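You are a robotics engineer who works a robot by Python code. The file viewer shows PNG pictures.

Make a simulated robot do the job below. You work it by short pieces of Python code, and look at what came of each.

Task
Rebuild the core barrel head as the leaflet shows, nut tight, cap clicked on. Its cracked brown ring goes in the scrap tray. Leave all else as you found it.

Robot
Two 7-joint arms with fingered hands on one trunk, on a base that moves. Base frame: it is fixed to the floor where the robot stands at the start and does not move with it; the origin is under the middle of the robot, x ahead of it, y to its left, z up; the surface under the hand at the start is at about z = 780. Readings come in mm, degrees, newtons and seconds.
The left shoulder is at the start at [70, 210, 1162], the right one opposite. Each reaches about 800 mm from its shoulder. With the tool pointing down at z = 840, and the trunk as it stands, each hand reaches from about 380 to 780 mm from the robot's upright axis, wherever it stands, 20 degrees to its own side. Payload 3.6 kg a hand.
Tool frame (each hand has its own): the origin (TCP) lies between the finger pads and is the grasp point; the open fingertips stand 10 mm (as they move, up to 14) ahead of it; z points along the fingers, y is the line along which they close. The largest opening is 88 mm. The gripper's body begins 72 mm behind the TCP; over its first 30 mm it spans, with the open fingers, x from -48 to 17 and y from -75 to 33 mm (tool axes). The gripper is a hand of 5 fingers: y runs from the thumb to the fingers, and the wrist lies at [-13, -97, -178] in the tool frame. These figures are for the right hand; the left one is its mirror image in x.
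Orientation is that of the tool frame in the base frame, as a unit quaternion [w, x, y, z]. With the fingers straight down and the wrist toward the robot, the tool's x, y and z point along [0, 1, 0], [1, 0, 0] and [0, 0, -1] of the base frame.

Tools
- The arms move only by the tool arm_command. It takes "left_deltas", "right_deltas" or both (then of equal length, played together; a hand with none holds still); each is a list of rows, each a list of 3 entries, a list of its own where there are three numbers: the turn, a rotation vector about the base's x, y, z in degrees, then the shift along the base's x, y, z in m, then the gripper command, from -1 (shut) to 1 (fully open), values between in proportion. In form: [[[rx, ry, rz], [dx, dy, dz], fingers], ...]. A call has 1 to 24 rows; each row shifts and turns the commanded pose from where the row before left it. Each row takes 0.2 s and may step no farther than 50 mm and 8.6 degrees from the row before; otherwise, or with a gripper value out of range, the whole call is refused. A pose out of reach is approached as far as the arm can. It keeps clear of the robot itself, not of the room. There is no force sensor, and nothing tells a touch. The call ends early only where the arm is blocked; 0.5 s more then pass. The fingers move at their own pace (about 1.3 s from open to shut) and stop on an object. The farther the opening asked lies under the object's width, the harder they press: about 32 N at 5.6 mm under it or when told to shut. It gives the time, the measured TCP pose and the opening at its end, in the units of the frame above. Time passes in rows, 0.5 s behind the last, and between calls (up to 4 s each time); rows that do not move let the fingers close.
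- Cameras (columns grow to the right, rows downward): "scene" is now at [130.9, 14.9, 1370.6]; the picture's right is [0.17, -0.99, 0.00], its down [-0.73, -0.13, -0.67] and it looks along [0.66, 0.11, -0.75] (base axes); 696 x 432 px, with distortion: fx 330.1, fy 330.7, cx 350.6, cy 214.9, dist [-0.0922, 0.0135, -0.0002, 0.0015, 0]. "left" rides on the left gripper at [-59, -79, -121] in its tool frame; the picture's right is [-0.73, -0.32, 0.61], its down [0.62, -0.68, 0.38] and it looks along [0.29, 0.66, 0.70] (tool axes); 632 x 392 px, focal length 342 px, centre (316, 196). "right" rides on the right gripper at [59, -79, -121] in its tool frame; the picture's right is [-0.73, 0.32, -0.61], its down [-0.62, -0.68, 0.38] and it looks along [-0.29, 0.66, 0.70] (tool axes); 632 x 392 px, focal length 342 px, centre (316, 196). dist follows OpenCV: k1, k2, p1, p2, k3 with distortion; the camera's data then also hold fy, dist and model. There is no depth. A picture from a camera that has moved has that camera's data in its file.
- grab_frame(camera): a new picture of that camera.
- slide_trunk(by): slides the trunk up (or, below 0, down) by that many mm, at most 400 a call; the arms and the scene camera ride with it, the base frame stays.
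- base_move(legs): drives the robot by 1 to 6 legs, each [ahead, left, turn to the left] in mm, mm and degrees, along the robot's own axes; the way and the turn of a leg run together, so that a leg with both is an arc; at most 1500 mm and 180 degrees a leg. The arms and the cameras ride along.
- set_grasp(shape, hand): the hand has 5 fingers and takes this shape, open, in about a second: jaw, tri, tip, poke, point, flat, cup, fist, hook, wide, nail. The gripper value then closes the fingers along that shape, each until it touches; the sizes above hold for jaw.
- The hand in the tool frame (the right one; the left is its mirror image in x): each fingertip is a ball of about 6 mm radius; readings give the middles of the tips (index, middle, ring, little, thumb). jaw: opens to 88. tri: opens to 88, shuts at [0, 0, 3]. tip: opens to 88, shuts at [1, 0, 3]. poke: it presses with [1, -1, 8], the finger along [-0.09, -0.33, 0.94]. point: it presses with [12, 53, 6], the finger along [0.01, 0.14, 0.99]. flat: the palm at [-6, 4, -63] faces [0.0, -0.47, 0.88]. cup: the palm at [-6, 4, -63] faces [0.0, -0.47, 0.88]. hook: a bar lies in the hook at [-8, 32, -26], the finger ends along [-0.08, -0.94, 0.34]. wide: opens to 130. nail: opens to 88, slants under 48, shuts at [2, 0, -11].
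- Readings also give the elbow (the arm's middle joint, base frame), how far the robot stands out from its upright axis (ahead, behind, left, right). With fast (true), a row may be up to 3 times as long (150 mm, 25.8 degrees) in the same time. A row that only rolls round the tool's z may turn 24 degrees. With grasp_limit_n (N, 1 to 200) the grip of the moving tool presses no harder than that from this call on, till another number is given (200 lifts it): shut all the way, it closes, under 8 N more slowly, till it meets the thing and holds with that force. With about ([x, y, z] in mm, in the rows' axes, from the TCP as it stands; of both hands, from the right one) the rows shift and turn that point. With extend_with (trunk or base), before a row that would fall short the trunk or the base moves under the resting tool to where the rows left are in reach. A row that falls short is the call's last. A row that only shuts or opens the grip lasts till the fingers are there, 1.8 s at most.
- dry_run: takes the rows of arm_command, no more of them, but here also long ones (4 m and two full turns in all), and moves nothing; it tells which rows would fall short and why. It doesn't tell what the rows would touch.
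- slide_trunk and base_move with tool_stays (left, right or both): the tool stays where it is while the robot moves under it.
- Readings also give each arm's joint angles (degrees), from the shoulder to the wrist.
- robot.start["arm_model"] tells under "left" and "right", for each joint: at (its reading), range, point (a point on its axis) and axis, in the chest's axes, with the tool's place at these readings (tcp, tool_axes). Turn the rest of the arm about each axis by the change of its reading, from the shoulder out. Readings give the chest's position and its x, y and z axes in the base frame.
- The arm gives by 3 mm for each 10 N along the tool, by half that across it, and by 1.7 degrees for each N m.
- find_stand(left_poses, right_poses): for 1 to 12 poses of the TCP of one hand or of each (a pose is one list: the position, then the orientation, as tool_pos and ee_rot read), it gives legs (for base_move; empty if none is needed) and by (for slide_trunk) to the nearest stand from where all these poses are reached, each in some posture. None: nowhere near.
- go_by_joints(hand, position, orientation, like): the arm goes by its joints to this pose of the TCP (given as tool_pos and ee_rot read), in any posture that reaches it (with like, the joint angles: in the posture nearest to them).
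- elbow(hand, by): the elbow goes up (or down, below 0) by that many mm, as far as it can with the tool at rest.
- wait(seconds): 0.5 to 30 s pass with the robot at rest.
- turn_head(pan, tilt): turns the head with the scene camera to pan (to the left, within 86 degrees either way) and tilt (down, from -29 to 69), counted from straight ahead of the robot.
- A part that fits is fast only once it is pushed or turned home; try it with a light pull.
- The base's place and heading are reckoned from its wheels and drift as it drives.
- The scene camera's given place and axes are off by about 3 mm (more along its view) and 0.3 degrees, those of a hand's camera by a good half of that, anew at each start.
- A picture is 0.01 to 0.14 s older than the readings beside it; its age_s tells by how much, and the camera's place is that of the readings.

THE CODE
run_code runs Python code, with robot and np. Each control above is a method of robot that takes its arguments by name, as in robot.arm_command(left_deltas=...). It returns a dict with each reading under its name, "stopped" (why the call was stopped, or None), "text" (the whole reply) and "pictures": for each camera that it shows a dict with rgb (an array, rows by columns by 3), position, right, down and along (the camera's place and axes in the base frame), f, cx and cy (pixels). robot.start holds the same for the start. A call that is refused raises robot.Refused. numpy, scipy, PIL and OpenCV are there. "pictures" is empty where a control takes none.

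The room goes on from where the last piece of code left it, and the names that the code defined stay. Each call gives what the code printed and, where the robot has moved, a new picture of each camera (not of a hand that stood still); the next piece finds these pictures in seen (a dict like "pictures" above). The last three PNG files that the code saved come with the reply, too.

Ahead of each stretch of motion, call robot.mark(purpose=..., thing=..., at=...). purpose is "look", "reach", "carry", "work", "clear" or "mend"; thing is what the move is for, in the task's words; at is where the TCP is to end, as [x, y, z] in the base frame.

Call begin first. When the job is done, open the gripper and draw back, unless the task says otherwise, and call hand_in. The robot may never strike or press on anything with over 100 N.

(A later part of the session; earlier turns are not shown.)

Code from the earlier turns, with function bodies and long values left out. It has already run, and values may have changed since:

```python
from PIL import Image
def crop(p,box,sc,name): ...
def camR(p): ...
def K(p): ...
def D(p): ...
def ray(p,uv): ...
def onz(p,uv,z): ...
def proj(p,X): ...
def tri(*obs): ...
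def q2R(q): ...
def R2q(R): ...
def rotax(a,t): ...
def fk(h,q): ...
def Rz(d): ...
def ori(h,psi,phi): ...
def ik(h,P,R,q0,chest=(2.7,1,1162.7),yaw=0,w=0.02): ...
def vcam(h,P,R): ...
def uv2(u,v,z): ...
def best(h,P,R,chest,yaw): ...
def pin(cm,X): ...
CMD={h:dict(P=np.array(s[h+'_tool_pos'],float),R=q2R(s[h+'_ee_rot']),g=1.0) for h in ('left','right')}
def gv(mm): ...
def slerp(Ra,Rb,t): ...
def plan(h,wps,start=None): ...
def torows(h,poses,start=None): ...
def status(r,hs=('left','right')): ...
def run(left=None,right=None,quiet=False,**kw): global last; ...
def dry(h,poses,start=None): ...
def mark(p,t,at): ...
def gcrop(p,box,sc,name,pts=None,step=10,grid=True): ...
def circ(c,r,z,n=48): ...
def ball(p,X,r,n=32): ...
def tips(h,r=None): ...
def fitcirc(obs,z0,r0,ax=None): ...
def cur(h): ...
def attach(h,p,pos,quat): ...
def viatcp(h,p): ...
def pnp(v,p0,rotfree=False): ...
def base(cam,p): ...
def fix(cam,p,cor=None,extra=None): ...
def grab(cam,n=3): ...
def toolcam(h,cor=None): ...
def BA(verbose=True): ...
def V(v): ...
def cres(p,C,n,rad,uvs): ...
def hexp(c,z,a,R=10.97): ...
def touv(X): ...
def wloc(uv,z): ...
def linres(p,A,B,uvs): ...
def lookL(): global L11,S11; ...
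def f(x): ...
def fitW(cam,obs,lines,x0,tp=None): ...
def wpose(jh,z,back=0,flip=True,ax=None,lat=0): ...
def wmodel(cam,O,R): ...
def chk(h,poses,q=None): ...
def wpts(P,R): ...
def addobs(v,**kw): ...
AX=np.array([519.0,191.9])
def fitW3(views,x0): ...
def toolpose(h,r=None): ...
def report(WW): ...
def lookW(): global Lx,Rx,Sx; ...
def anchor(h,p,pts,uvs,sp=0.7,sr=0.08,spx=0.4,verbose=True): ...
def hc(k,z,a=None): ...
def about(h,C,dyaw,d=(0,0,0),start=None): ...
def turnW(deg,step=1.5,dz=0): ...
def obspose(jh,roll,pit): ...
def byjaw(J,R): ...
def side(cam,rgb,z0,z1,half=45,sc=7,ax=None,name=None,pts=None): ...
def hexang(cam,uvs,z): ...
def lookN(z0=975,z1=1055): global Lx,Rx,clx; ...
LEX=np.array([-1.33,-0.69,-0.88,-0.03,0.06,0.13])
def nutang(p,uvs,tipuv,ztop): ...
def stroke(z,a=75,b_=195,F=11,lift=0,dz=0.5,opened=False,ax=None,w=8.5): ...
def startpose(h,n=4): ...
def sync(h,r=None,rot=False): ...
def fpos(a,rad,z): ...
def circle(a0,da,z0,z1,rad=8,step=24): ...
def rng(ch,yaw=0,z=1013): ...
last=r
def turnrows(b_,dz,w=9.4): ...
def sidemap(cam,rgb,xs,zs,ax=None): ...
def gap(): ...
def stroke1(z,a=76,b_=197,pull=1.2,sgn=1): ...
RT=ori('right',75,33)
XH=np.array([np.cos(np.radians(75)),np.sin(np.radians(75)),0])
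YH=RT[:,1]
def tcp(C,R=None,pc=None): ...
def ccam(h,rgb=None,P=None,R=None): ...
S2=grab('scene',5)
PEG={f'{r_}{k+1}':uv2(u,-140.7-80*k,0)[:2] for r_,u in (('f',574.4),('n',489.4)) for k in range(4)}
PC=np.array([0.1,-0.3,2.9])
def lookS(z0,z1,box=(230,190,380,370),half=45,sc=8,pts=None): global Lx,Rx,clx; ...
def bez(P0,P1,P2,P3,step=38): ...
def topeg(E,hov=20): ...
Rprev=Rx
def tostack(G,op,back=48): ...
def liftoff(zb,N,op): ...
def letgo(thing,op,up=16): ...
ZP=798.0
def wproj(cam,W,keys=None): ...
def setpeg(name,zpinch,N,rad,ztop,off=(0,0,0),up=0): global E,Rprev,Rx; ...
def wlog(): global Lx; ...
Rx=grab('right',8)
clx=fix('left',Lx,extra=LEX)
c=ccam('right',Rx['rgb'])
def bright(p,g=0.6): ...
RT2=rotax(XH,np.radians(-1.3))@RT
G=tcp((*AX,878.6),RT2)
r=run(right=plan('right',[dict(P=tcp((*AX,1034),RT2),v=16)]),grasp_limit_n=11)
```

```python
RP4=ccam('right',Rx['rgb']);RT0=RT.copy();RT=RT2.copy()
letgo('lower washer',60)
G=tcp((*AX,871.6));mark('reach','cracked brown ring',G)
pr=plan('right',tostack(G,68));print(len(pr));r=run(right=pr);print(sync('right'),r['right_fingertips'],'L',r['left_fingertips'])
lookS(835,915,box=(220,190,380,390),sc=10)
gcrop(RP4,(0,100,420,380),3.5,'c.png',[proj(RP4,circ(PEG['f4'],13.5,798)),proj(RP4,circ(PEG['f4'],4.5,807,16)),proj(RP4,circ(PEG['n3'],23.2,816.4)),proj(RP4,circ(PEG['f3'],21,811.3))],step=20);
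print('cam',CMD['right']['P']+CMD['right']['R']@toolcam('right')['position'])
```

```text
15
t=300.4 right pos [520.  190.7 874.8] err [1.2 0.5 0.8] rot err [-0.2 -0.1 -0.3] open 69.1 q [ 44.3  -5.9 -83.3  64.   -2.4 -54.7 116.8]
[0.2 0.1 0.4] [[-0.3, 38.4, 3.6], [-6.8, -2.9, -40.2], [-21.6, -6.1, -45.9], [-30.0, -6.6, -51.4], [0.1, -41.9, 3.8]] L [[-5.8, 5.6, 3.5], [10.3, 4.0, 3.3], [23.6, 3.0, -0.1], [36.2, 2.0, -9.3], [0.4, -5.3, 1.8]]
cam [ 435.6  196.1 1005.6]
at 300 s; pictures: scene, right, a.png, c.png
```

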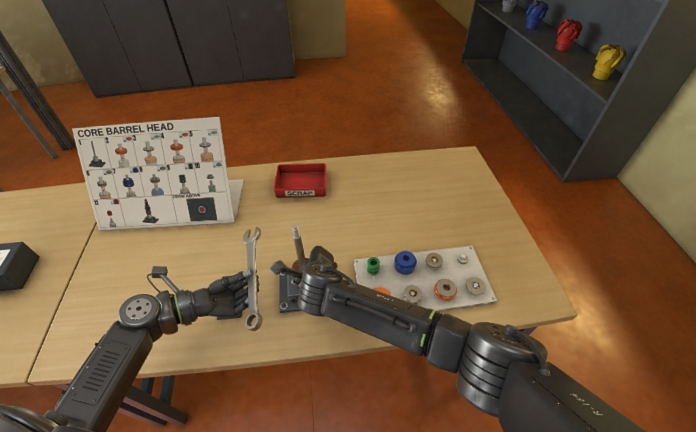

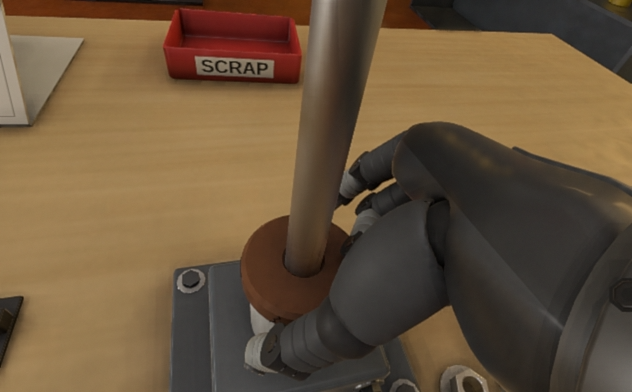

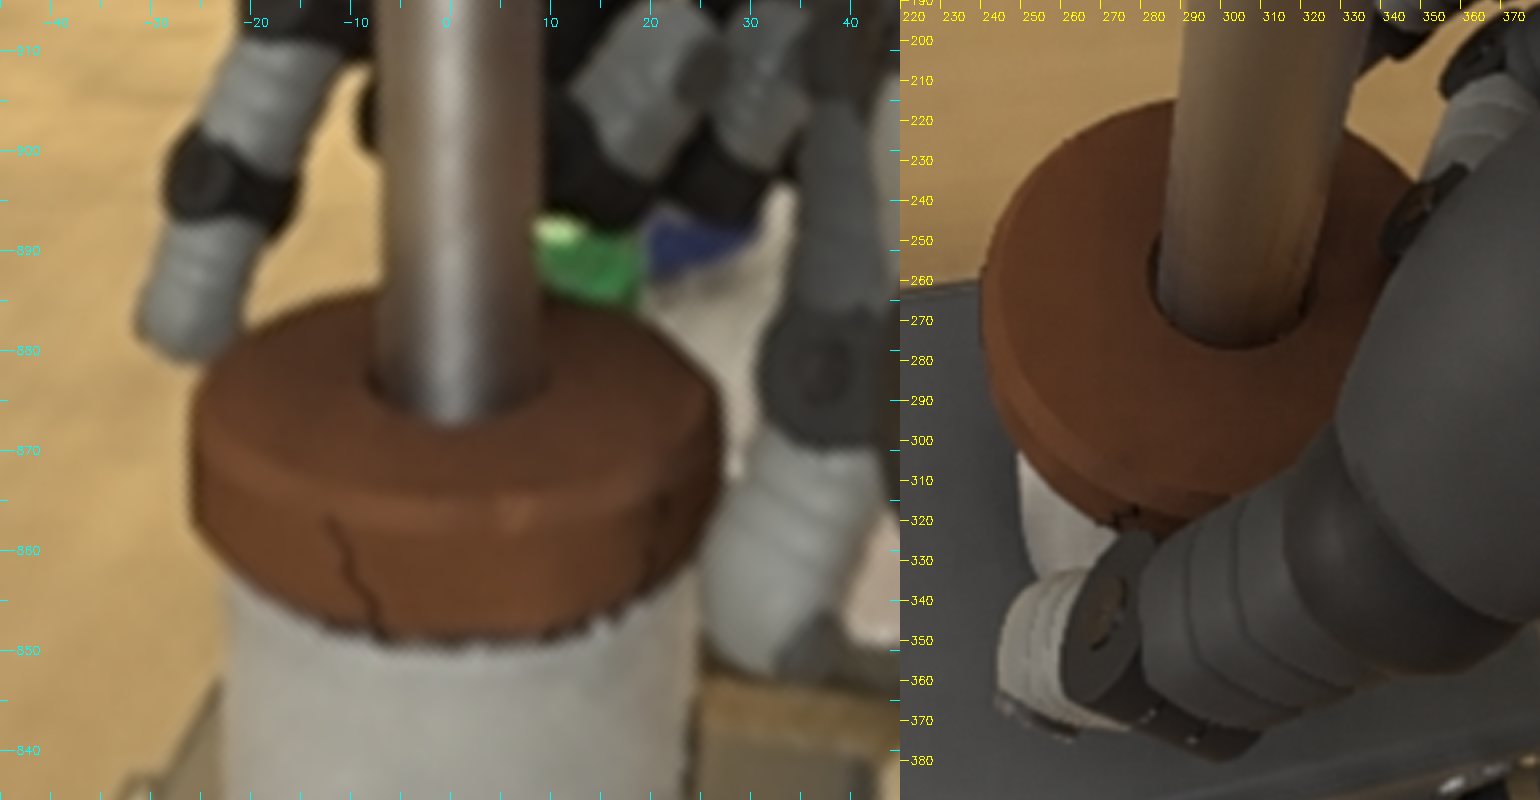

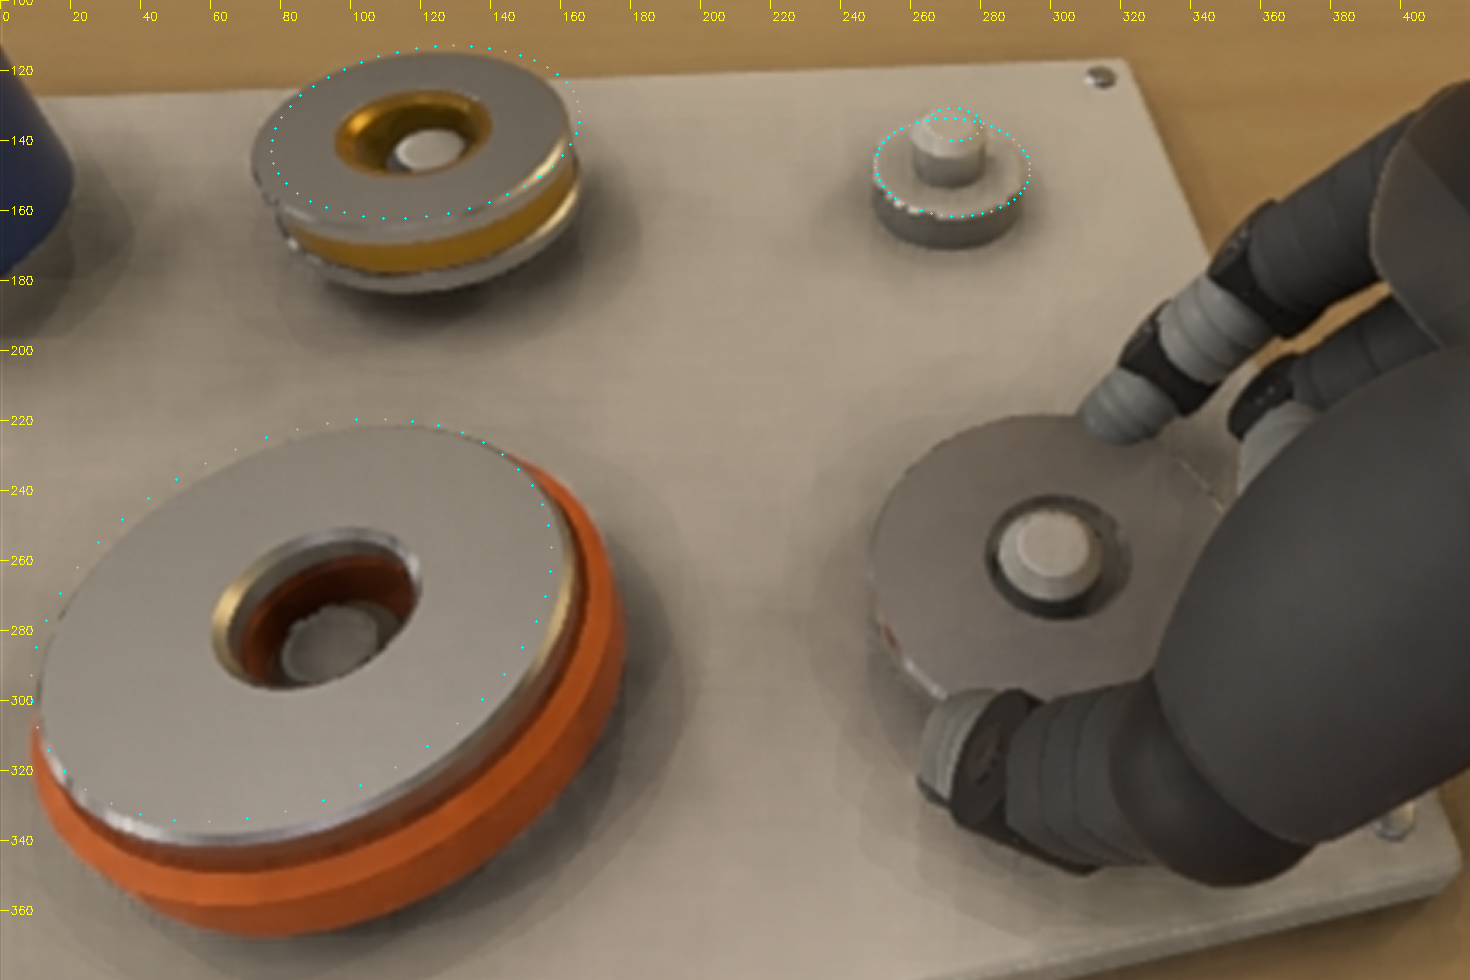

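```python
G=tcp((*AX,871.0));mark('carry','cracked brown ring',tcp((*PEG['f4'],ZP+7)))
liftoff(864.6,10,58);lookS(1000,1065,box=(220,190,380,390),sc=12)
E=tcp((*PEG['f4'],ZP+7));d=dry('right',plan('right',topeg(E,20)+[dict(P=E,v=10)]))
```

```text
t=304.4 right pos [ 519.2  190.8 1038.4] err [ 0.4  0.6 -1.4] rot err [-0.2  0.1 -0.2] open 44.9 q [ 62.7  -0.9 -82.7  87.7  17.  -75.9 115.2]
14 [-0.6  0.1  0.1] [[-0.2, 28.2, 3.9], [-6.9, -1.3, -49.9], [-21.0, -4.1, -54.5], [-30.8, -4.8, -60.4], [0.2, -29.7, 3.1]]
every row is in reach
right fingertips at the last pose, as now bent (base frame): [[689.0, -201.0, 806.0], [650.0, -226.0, 845.0], [644.0, -240.0, 842.0], [640.0, -251.0, 841.0], [633.0, -186.0, 804.0]]
at 304 s; pictures: scene, right, a.png
```

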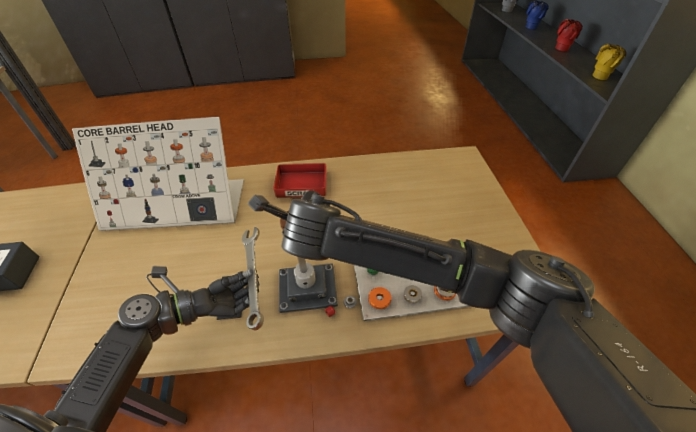

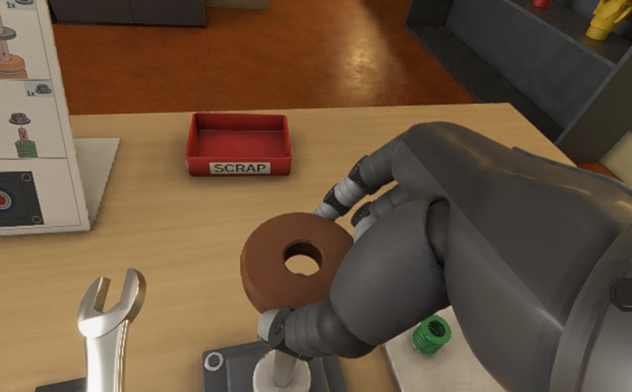

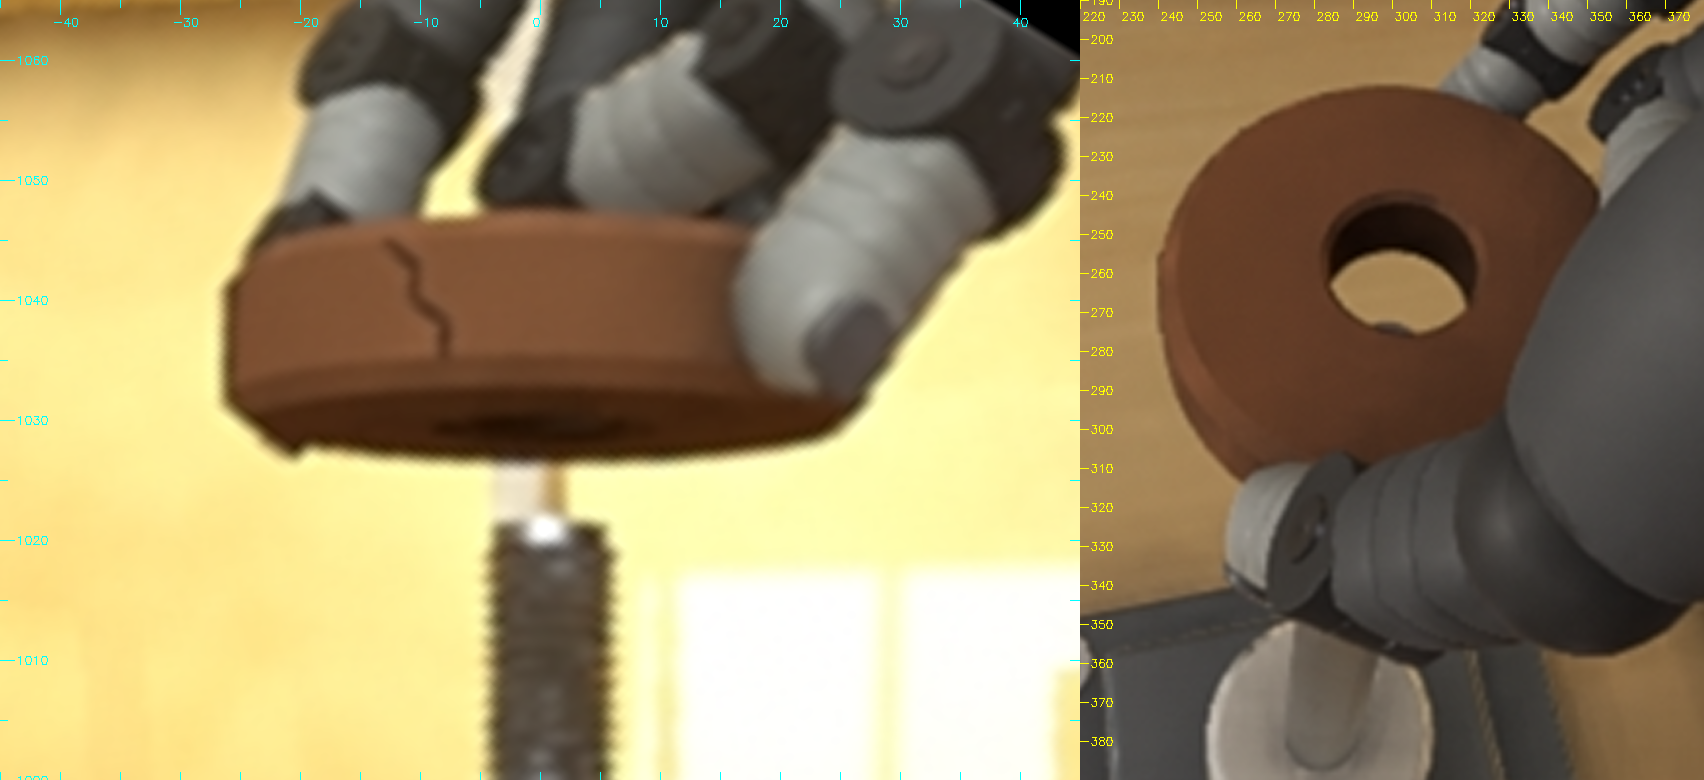

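```python
setpeg('f4',ZP+7.2,10,25,ZP+14);Lx=grab('left');wlog()
```

```text
t=309.7 right pos [ 661.5 -195.4  809. ] err [0.4 0.1 1.4] rot err [-0.1 -0.1 -0.5] open 45.0 q [  61.9   21.6 -120.9   36.5   66.4    5.8   84.7]
19 [-0.   0.  -0.1] [[1.4, 28.4, 3.0], [-6.9, -1.3, -49.9], [-21.0, -4.1, -54.5], [-30.8, -4.8, -60.4], [0.0, -30.2, 3.4]] L [[-5.8, 5.6, 3.5], [8.6, 4.5, 3.1], [23.5, 3.0, -0.1], [36.2, 2.0, -9.3], [-0.7, -4.4, 2.2]]
at 310 s; pictures: scene, right, a.png, b.png
```

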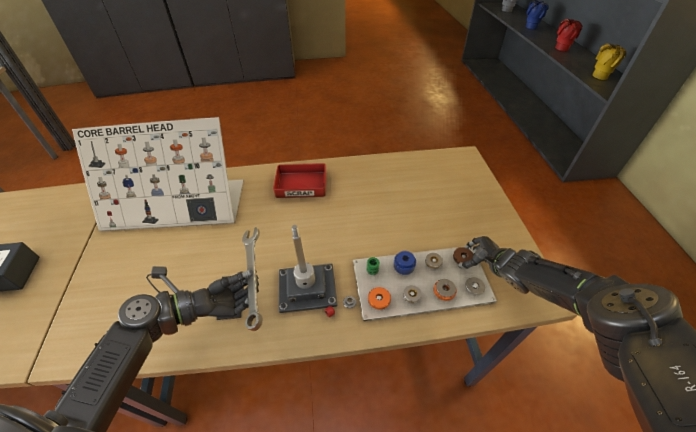

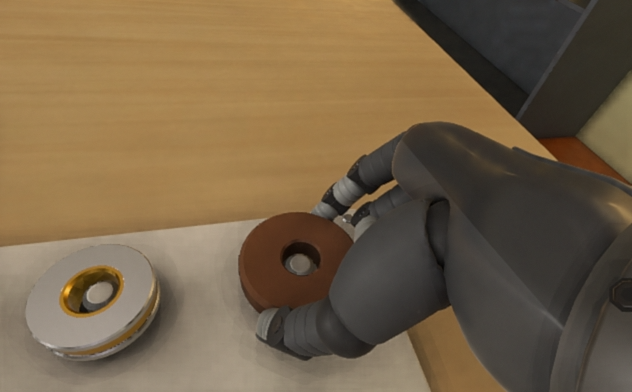

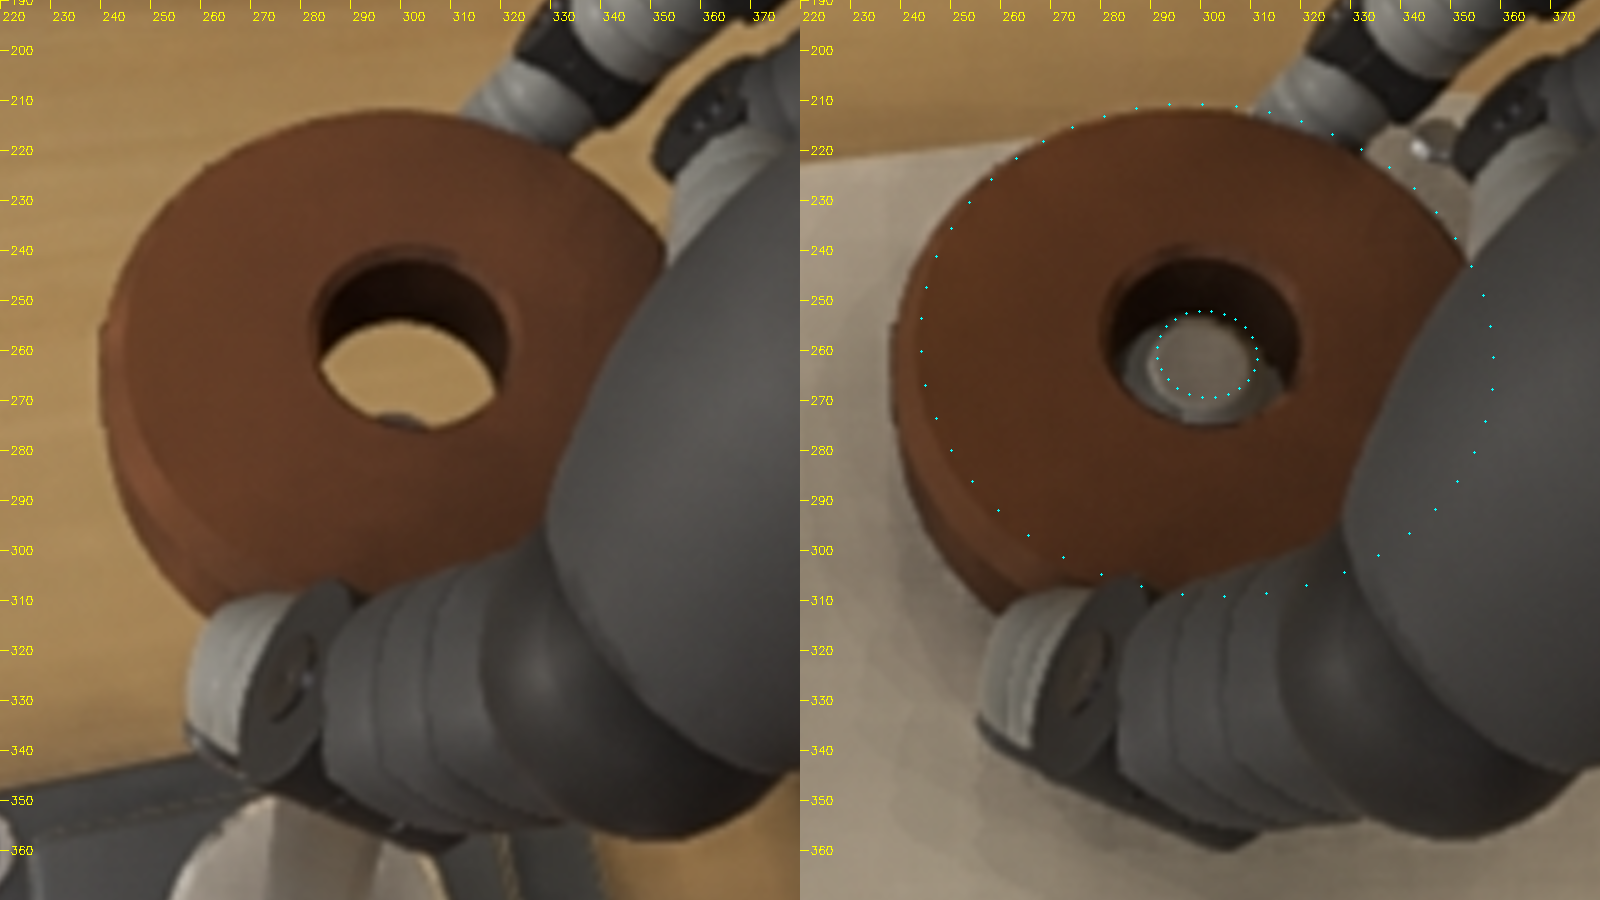

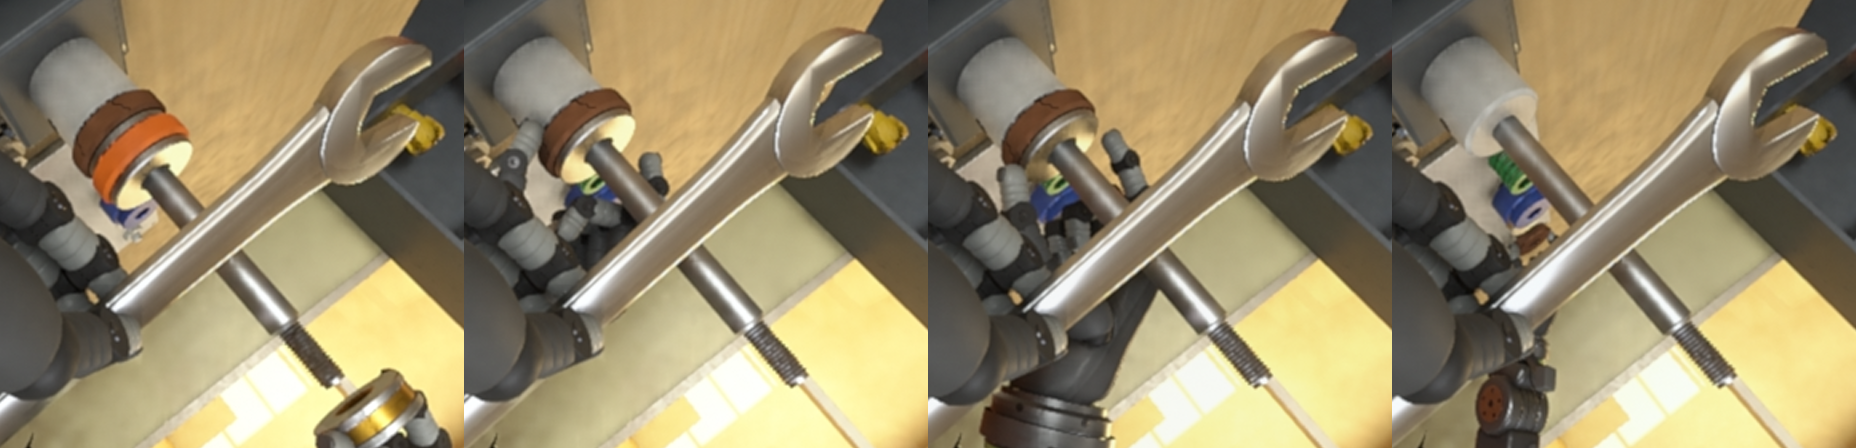

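```python
Sx=grab('scene',8);gcrop(Sx,(68,112,245,235),8,'a.png',grid=False)
def pegtopeg(G,op,h=62):
    P0=CMD['right']['P'];H=G+[0,0,22]
    return [dict(P=p,v=50,g=gv(op)) for p in bez(P0,P0+[0,0,h],H+[0,0,h],H)]+[dict(P=G+[0,0,8],v=14),dict(P=G,v=8)]
G=tcp((*PEG['n1'],ZP+7))
st=dict(CMD['right']);st['P']=st['P']+[0,0,16]
P0=st['P'];H=G+[0,0,22];print(np.array(bez(P0,P0+[0,0,62],H+[0,0,62],H)))
d=dry('right',plan('right',[dict(d=(0,0,16))]+[dict(P=p,v=50) for p in bez(P0,P0+[0,0,62],H+[0,0,62],H)]+[dict(P=G)]))
```

```text
[[ 655.4 -187.8  842.8]
 [ 640.1 -167.3  857.6]
 [ 619.9 -140.2  866.9]
 [ 597.2 -109.8  871.9]
 [ 573.7  -78.2  872.9]
 [ 550.9  -47.6  869.8]
 [ 530.4  -20.2  862.1]
 [ 514.8    0.8  848.5]
 [ 508.9    8.6  829.4]]
every row is in reach
right fingertips at the last pose, as now bent (base frame): [[537.0, 3.0, 806.0], [498.0, -22.0, 845.0], [492.0, -36.0, 842.0], [488.0, -47.0, 841.0], [481.0, 19.0, 805.0]]
at 310 s; pictures: scene, a.png
```

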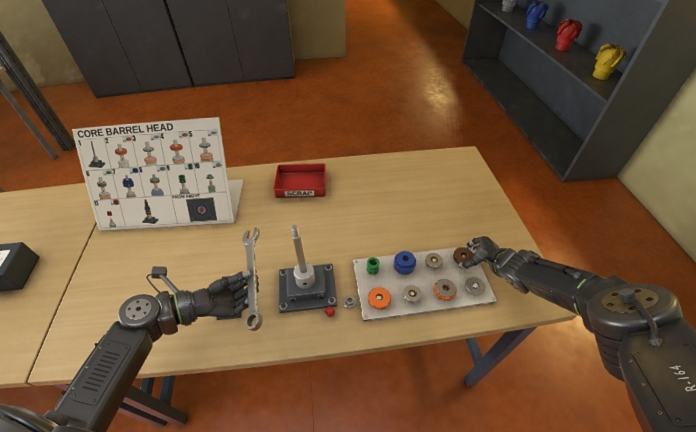

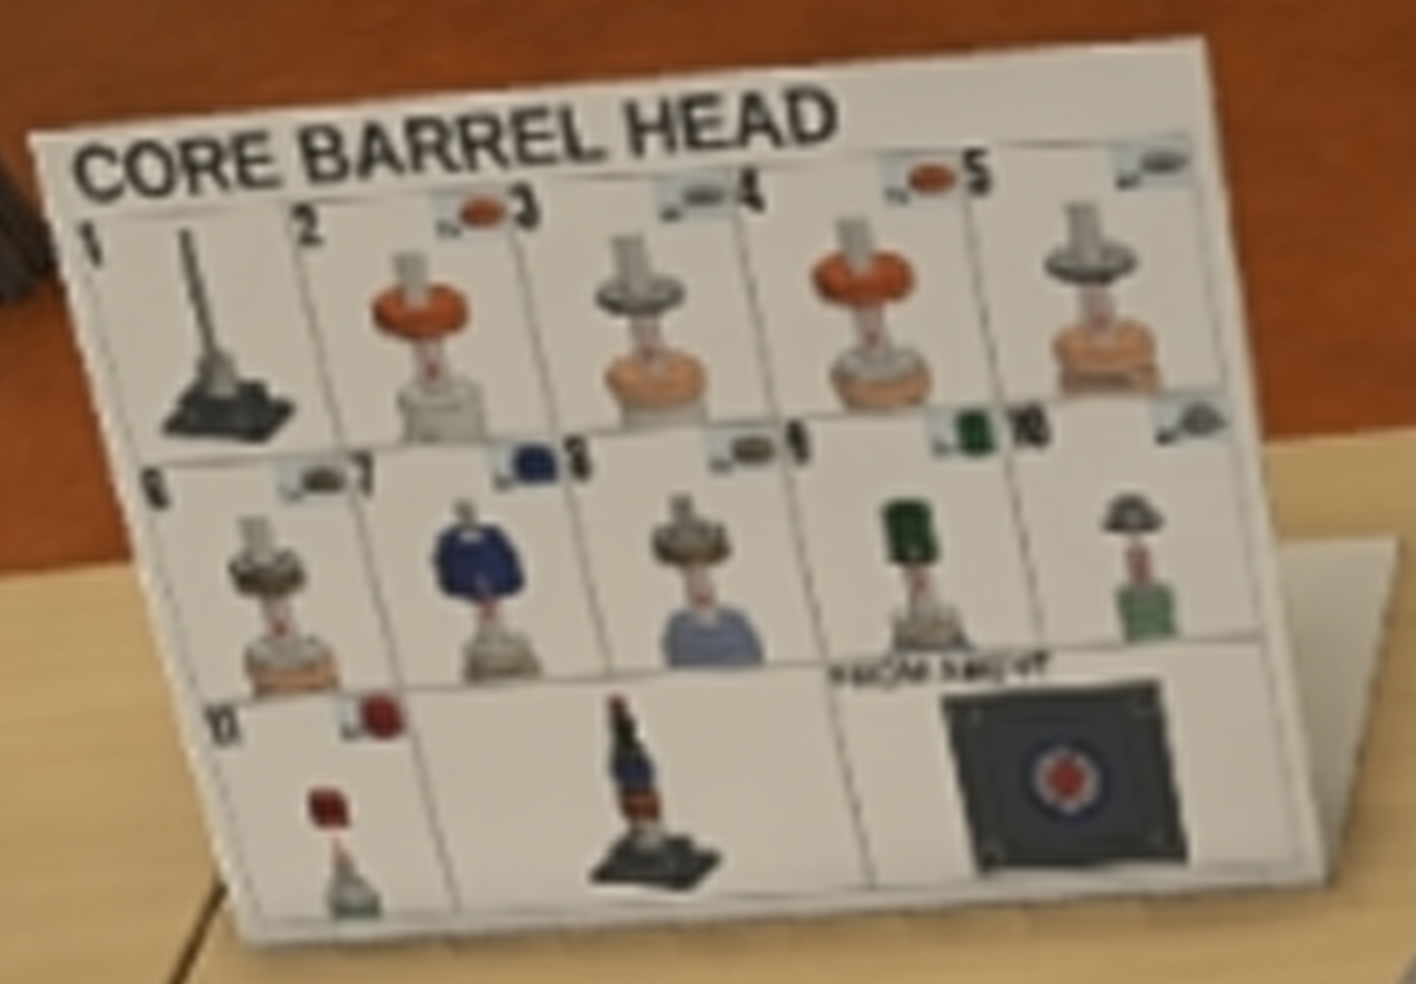

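```python
RP5=ccam('right',Rx['rgb']);REFring=Rprev
letgo('cracked brown ring',66)
G=tcp((*PEG['n1'],ZP+6.8));mark('reach','new orange ring',G)
pr=plan('right',pegtopeg(G,66));r=run(right=pr);print(len(pr),sync('right'),r['right_fingertips'])
def lookP(name,rad,ztop,rh=8.5):
    global Rx,c
    Rx=grab('right');c=ccam('right',Rx['rgb'])
    gcrop(Rx,(220,190,390,385),5,'a.png',[proj(c,circ(PEG[name],rh,ztop,24)),proj(c,circ(PEG[name],rad,ztop))])
lookP('n1',25.2,ZP+14)
```

```text
t=315.0 right pos [507.3   6.  808.5] err [-1.6 -2.6  1.3] rot err [-0.1 -0.  -0.2] open 67.1 q [ 26.5  20.3 -67.2  81.7  -8.9 -41.8 105.6]
11 [ 0.1 -0.2 -0.2] [[-0.7, 39.4, 2.4], [-6.9, -3.9, -40.6], [-20.9, -5.8, -46.7], [-30.6, -7.0, -52.7], [0.4, -40.9, 2.6]]
at 315 s; pictures: scene, right, a.png
```

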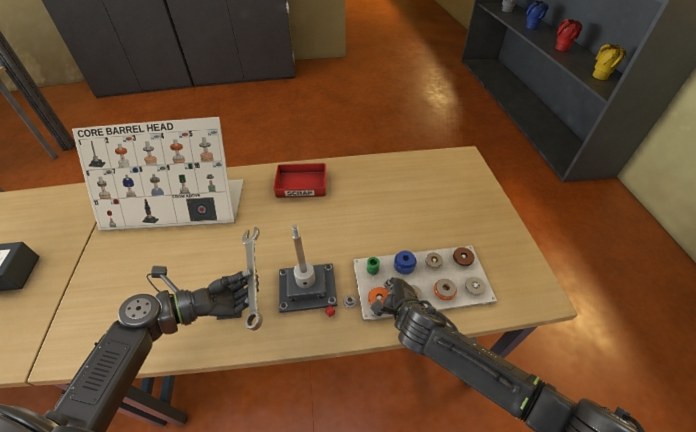

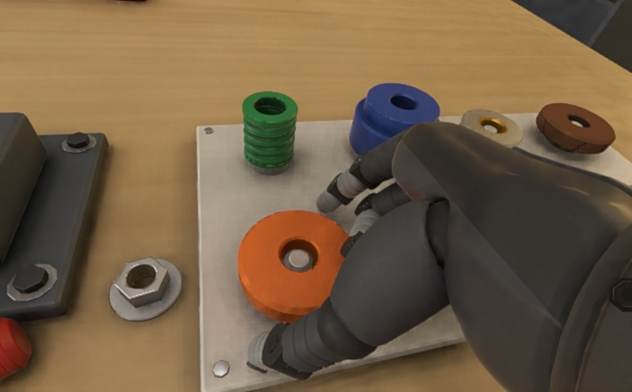

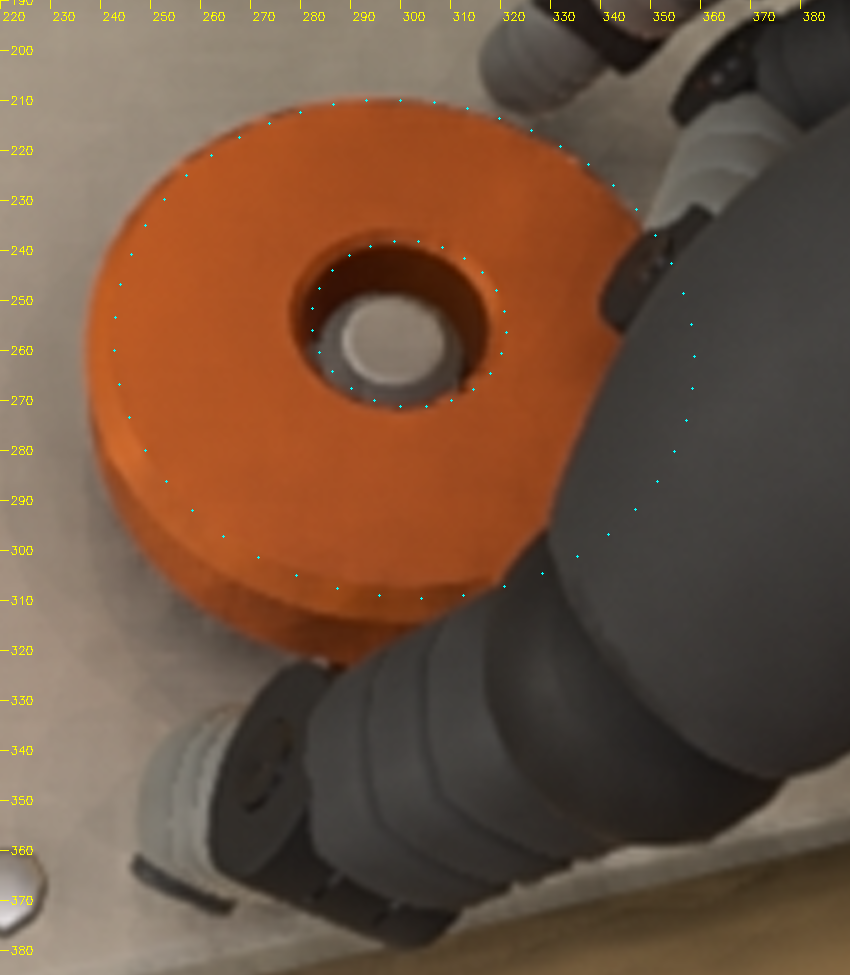

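```python
X=onz(c,(298.7,254.7),ZP+14);print(X,X[:2]-PEG['n1'],(X[:2]-PEG['n1'])@XH[:2],(X[:2]-PEG['n1'])@YH[:2])
RN2=c
Lx=grab('left');wlog();print(last['left_fingertips'])
Sx3=grab('scene');Image.fromarray(np.hstack([gcrop(p,(200,215,290,345),6,None) for p in (S2,Sx,Sx3)])).save('a.png')
```

```text
[508.6  11.7 812. ] [-0.5  1.3] 1.1614109613525223 -0.8522801863227724
[[-5.8, 5.6, 3.5], [8.6, 4.5, 3.1], [23.5, 3.0, -0.1], [36.2, 2.0, -9.3], [-0.7, -4.4, 2.2]]
at 315 s; pictures: b.png, a.png
```

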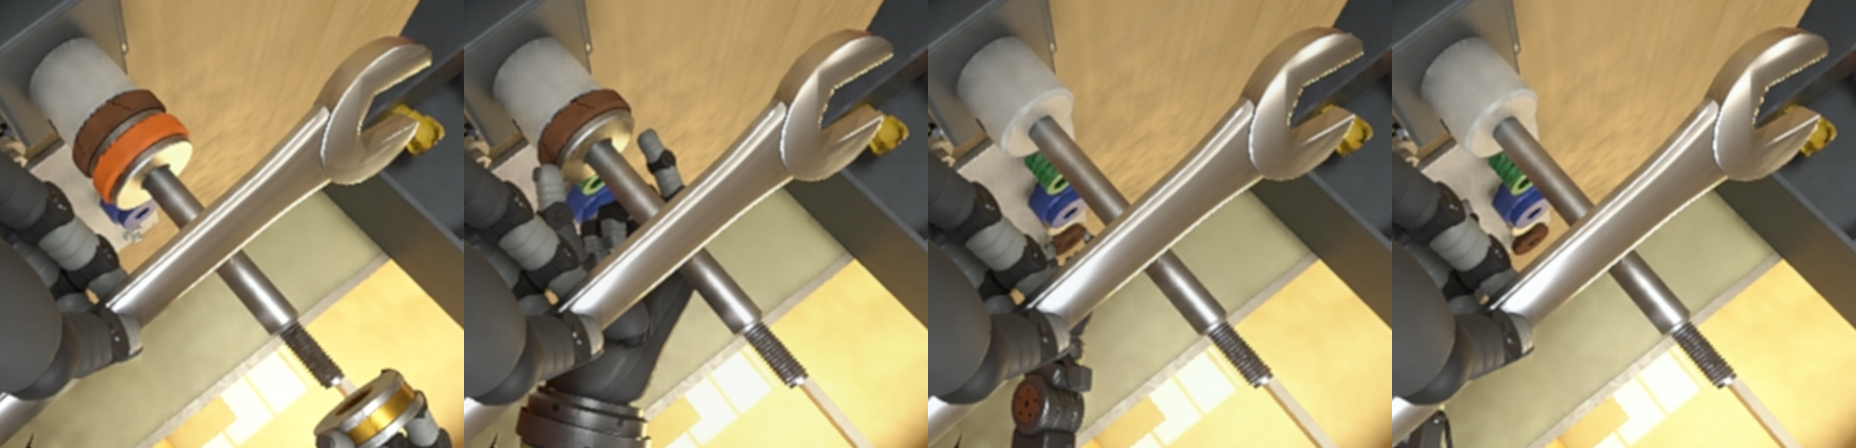

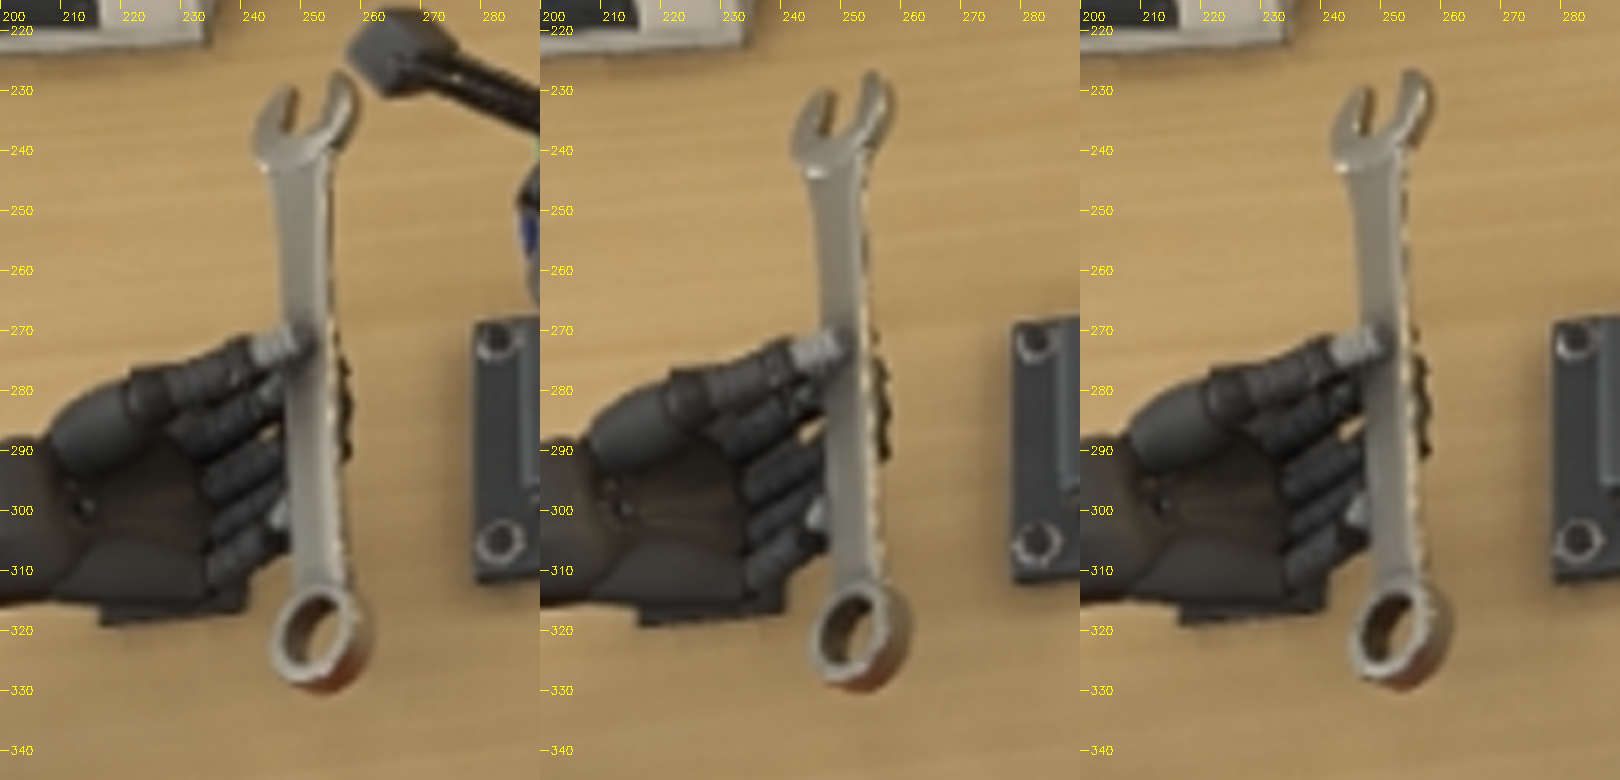

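```python
def pick(G,op,N,hb,thing,zend,hov=1029):
    """close at G, lift off the peg, carry to hover with the part's underside at z=hov (hb: pinch line above the underside)"""
    H=tcp((*AX,hov+hb));mark('carry',thing,tcp((*AX,zend+hb)))
    P1=G+[0,0,18];d=H-P1;d[2]=0
    wps=[dict(P=G,g=gv(op)),dict(g=-1),dict(P=G+[0,0,5],v=5),dict(P=P1,v=13)]+[dict(P=p,v=50) for p in bez(P1,P1+[0,0,130],H-0.6*d+[0,0,26],H)]
    pr=plan('right',wps)
    for P,_,_ in pr:
        C=P+RT@PC
        if np.linalg.norm(C[:2]-AX)<42: assert C[2]-hb>1026,(C,)
    r=run(right=pr,grasp_limit_n=N);print(len(pr),sync('right'),r['right_fingertips'],'L',r['left_fingertips'])
def lookH(rad,hb,ht,rh=8.5):
    global Lx,Rx,clx,c
    Lx=grab('left');Rx=grab('right');clx=fix('left',Lx,extra=LEX);c=ccam('right',Rx['rgb'])
    zp=(CMD['right']['P']+RT@PC)[2]
    a=side(clx,Lx['rgb'],1005,1075,40,11);b_=gcrop(Rx,(230,195,380,345),a.shape[0]/150,None,[proj(c,circ(AX,rh,zp-hb+ht,24)),proj(c,circ(AX,rad,zp-hb+ht)),proj(c,circ(AX,4.6,1022.1,16))])
    n=min(a.shape[0],b_.shape[0]);Image.fromarray(np.hstack([a[:n],b_[:n]])).save('a.png')
G=tcp((*(PEG['n1']+1.3*XH[:2]-0.4*YH[:2]),ZP+6.8))
pick(G,58,10,6.8,'new orange ring',864);lookH(25.2,6.8,14)
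```

```text
t=319.0 right pos [ 519.3  190.1 1039.2] err [ 0.5 -0.1  1. ] rot err [-0.2 -0.1 -0.4] open 45.0 q [ 59.7  -1.6 -79.5  87.7  14.4 -76.9 112.2]
14 [0.4 0.  0.3] [[-0.1, 26.9, 3.2], [-7.2, -2.9, -49.9], [-21.1, -5.1, -54.3], [-30.7, -5.4, -59.0], [-0.2, -32.5, 2.4]] L [[-5.8, 5.6, 3.5], [8.6, 4.5, 3.1], [23.5, 3.0, -0.1], [36.2, 2.0, -9.3], [-0.7, -4.4, 2.2]]
at 319 s; pictures: scene, right, a.png
```

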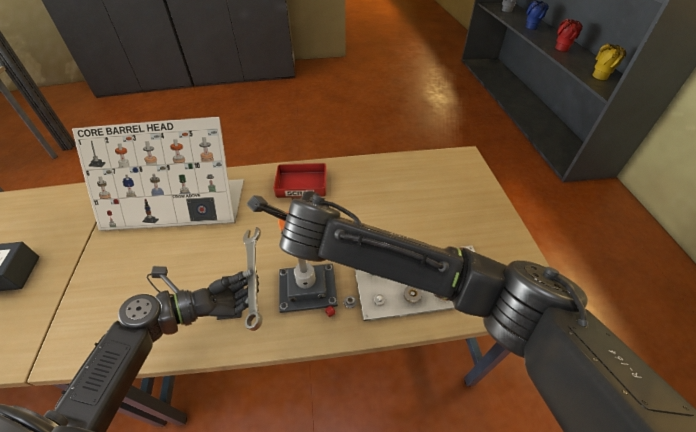

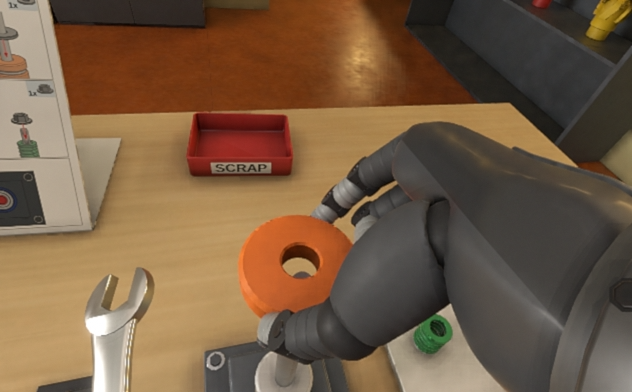

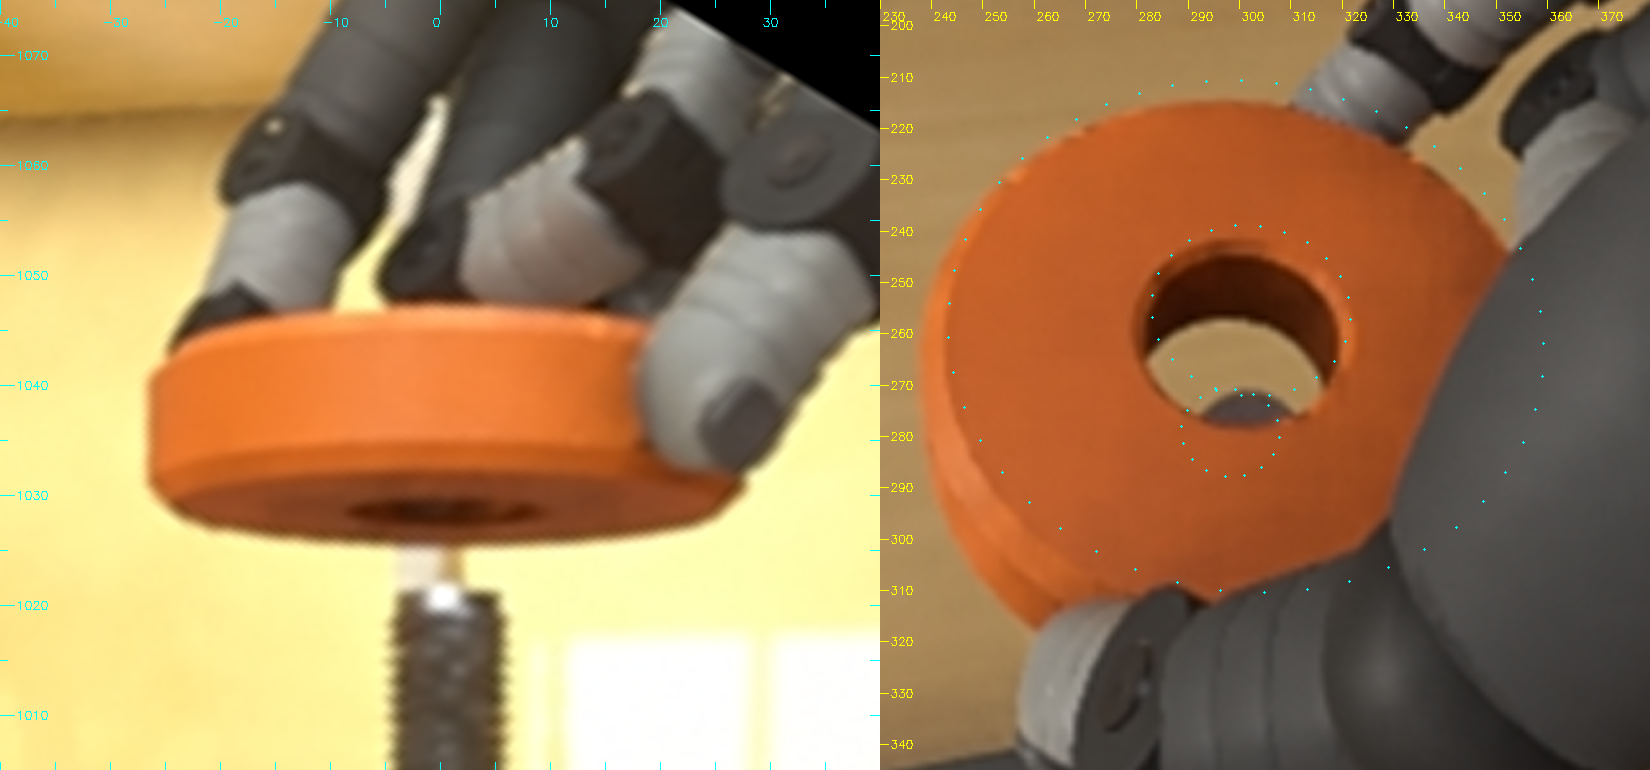

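```python
def corr(hole,zhole,stud):
    Xh=onz(c,hole,zhole);Xs=onz(c,stud,1022.1);d=Xs-Xh;d[2]=0
    dl=AX-clx['position'][:2];dl/=np.linalg.norm(dl);print('hole',Xh,'stud',Xs,'corr',d,'left-view lateral',d[:2]@np.array([dl[1],-dl[0]]));return d
dcor=corr((299.8,260),1043.3,(301.3,279.5))
def thread(dcor,zb_now,zb_end,N):
    P0=CMD['right']['P']+dcor;f=lambda zb:P0+[0,0,zb-zb_now]
    pr=plan('right',[dict(P=f(zb_now-2)),dict(P=f(1000),v=10),dict(P=f(984),v=5.5),dict(P=f(zb_end+10),v=18),dict(P=f(zb_end),v=5)])
    r=run(right=pr,grasp_limit_n=N);print(len(pr),sync('right'),r['right_fingertips'],'L',r['left_fingertips'])
```

```text
hole [ 516.2  192.7 1043.3] stud [ 519.   190.4 1022.1] corr [ 2.8 -2.3  0. ] left-view lateral -1.2283443515872539
at 319 s; pictures: none, as the robot has not moved
```

```python
Rprev=Rx;thread(np.array([2.2,-2.6,0]),1029.2,863.7,10);lookS(840,915,box=(220,190,380,390),sc=10)
```

```text
t=322.7 right pos [521.5 188.  874.9] err [0.1 0.4 1.9] rot err [-0.1  0.  -0.4] open 45.5 q [ 48.1  -5.2 -89.1  64.1   1.1 -54.5 121.6]
16 [-0.3 -0.1 -0.2] [[1.8, 25.4, 3.1], [-7.2, -2.9, -49.9], [-20.8, -4.1, -55.4], [-31.0, -4.9, -59.8], [-0.1, -31.3, 3.1]] L [[-5.8, 5.6, 3.5], [8.6, 4.5, 3.1], [23.5, 3.0, -0.1], [36.2, 2.0, -9.3], [-0.7, -4.4, 2.2]]
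at 323 s; pictures: scene, right, a.png
```

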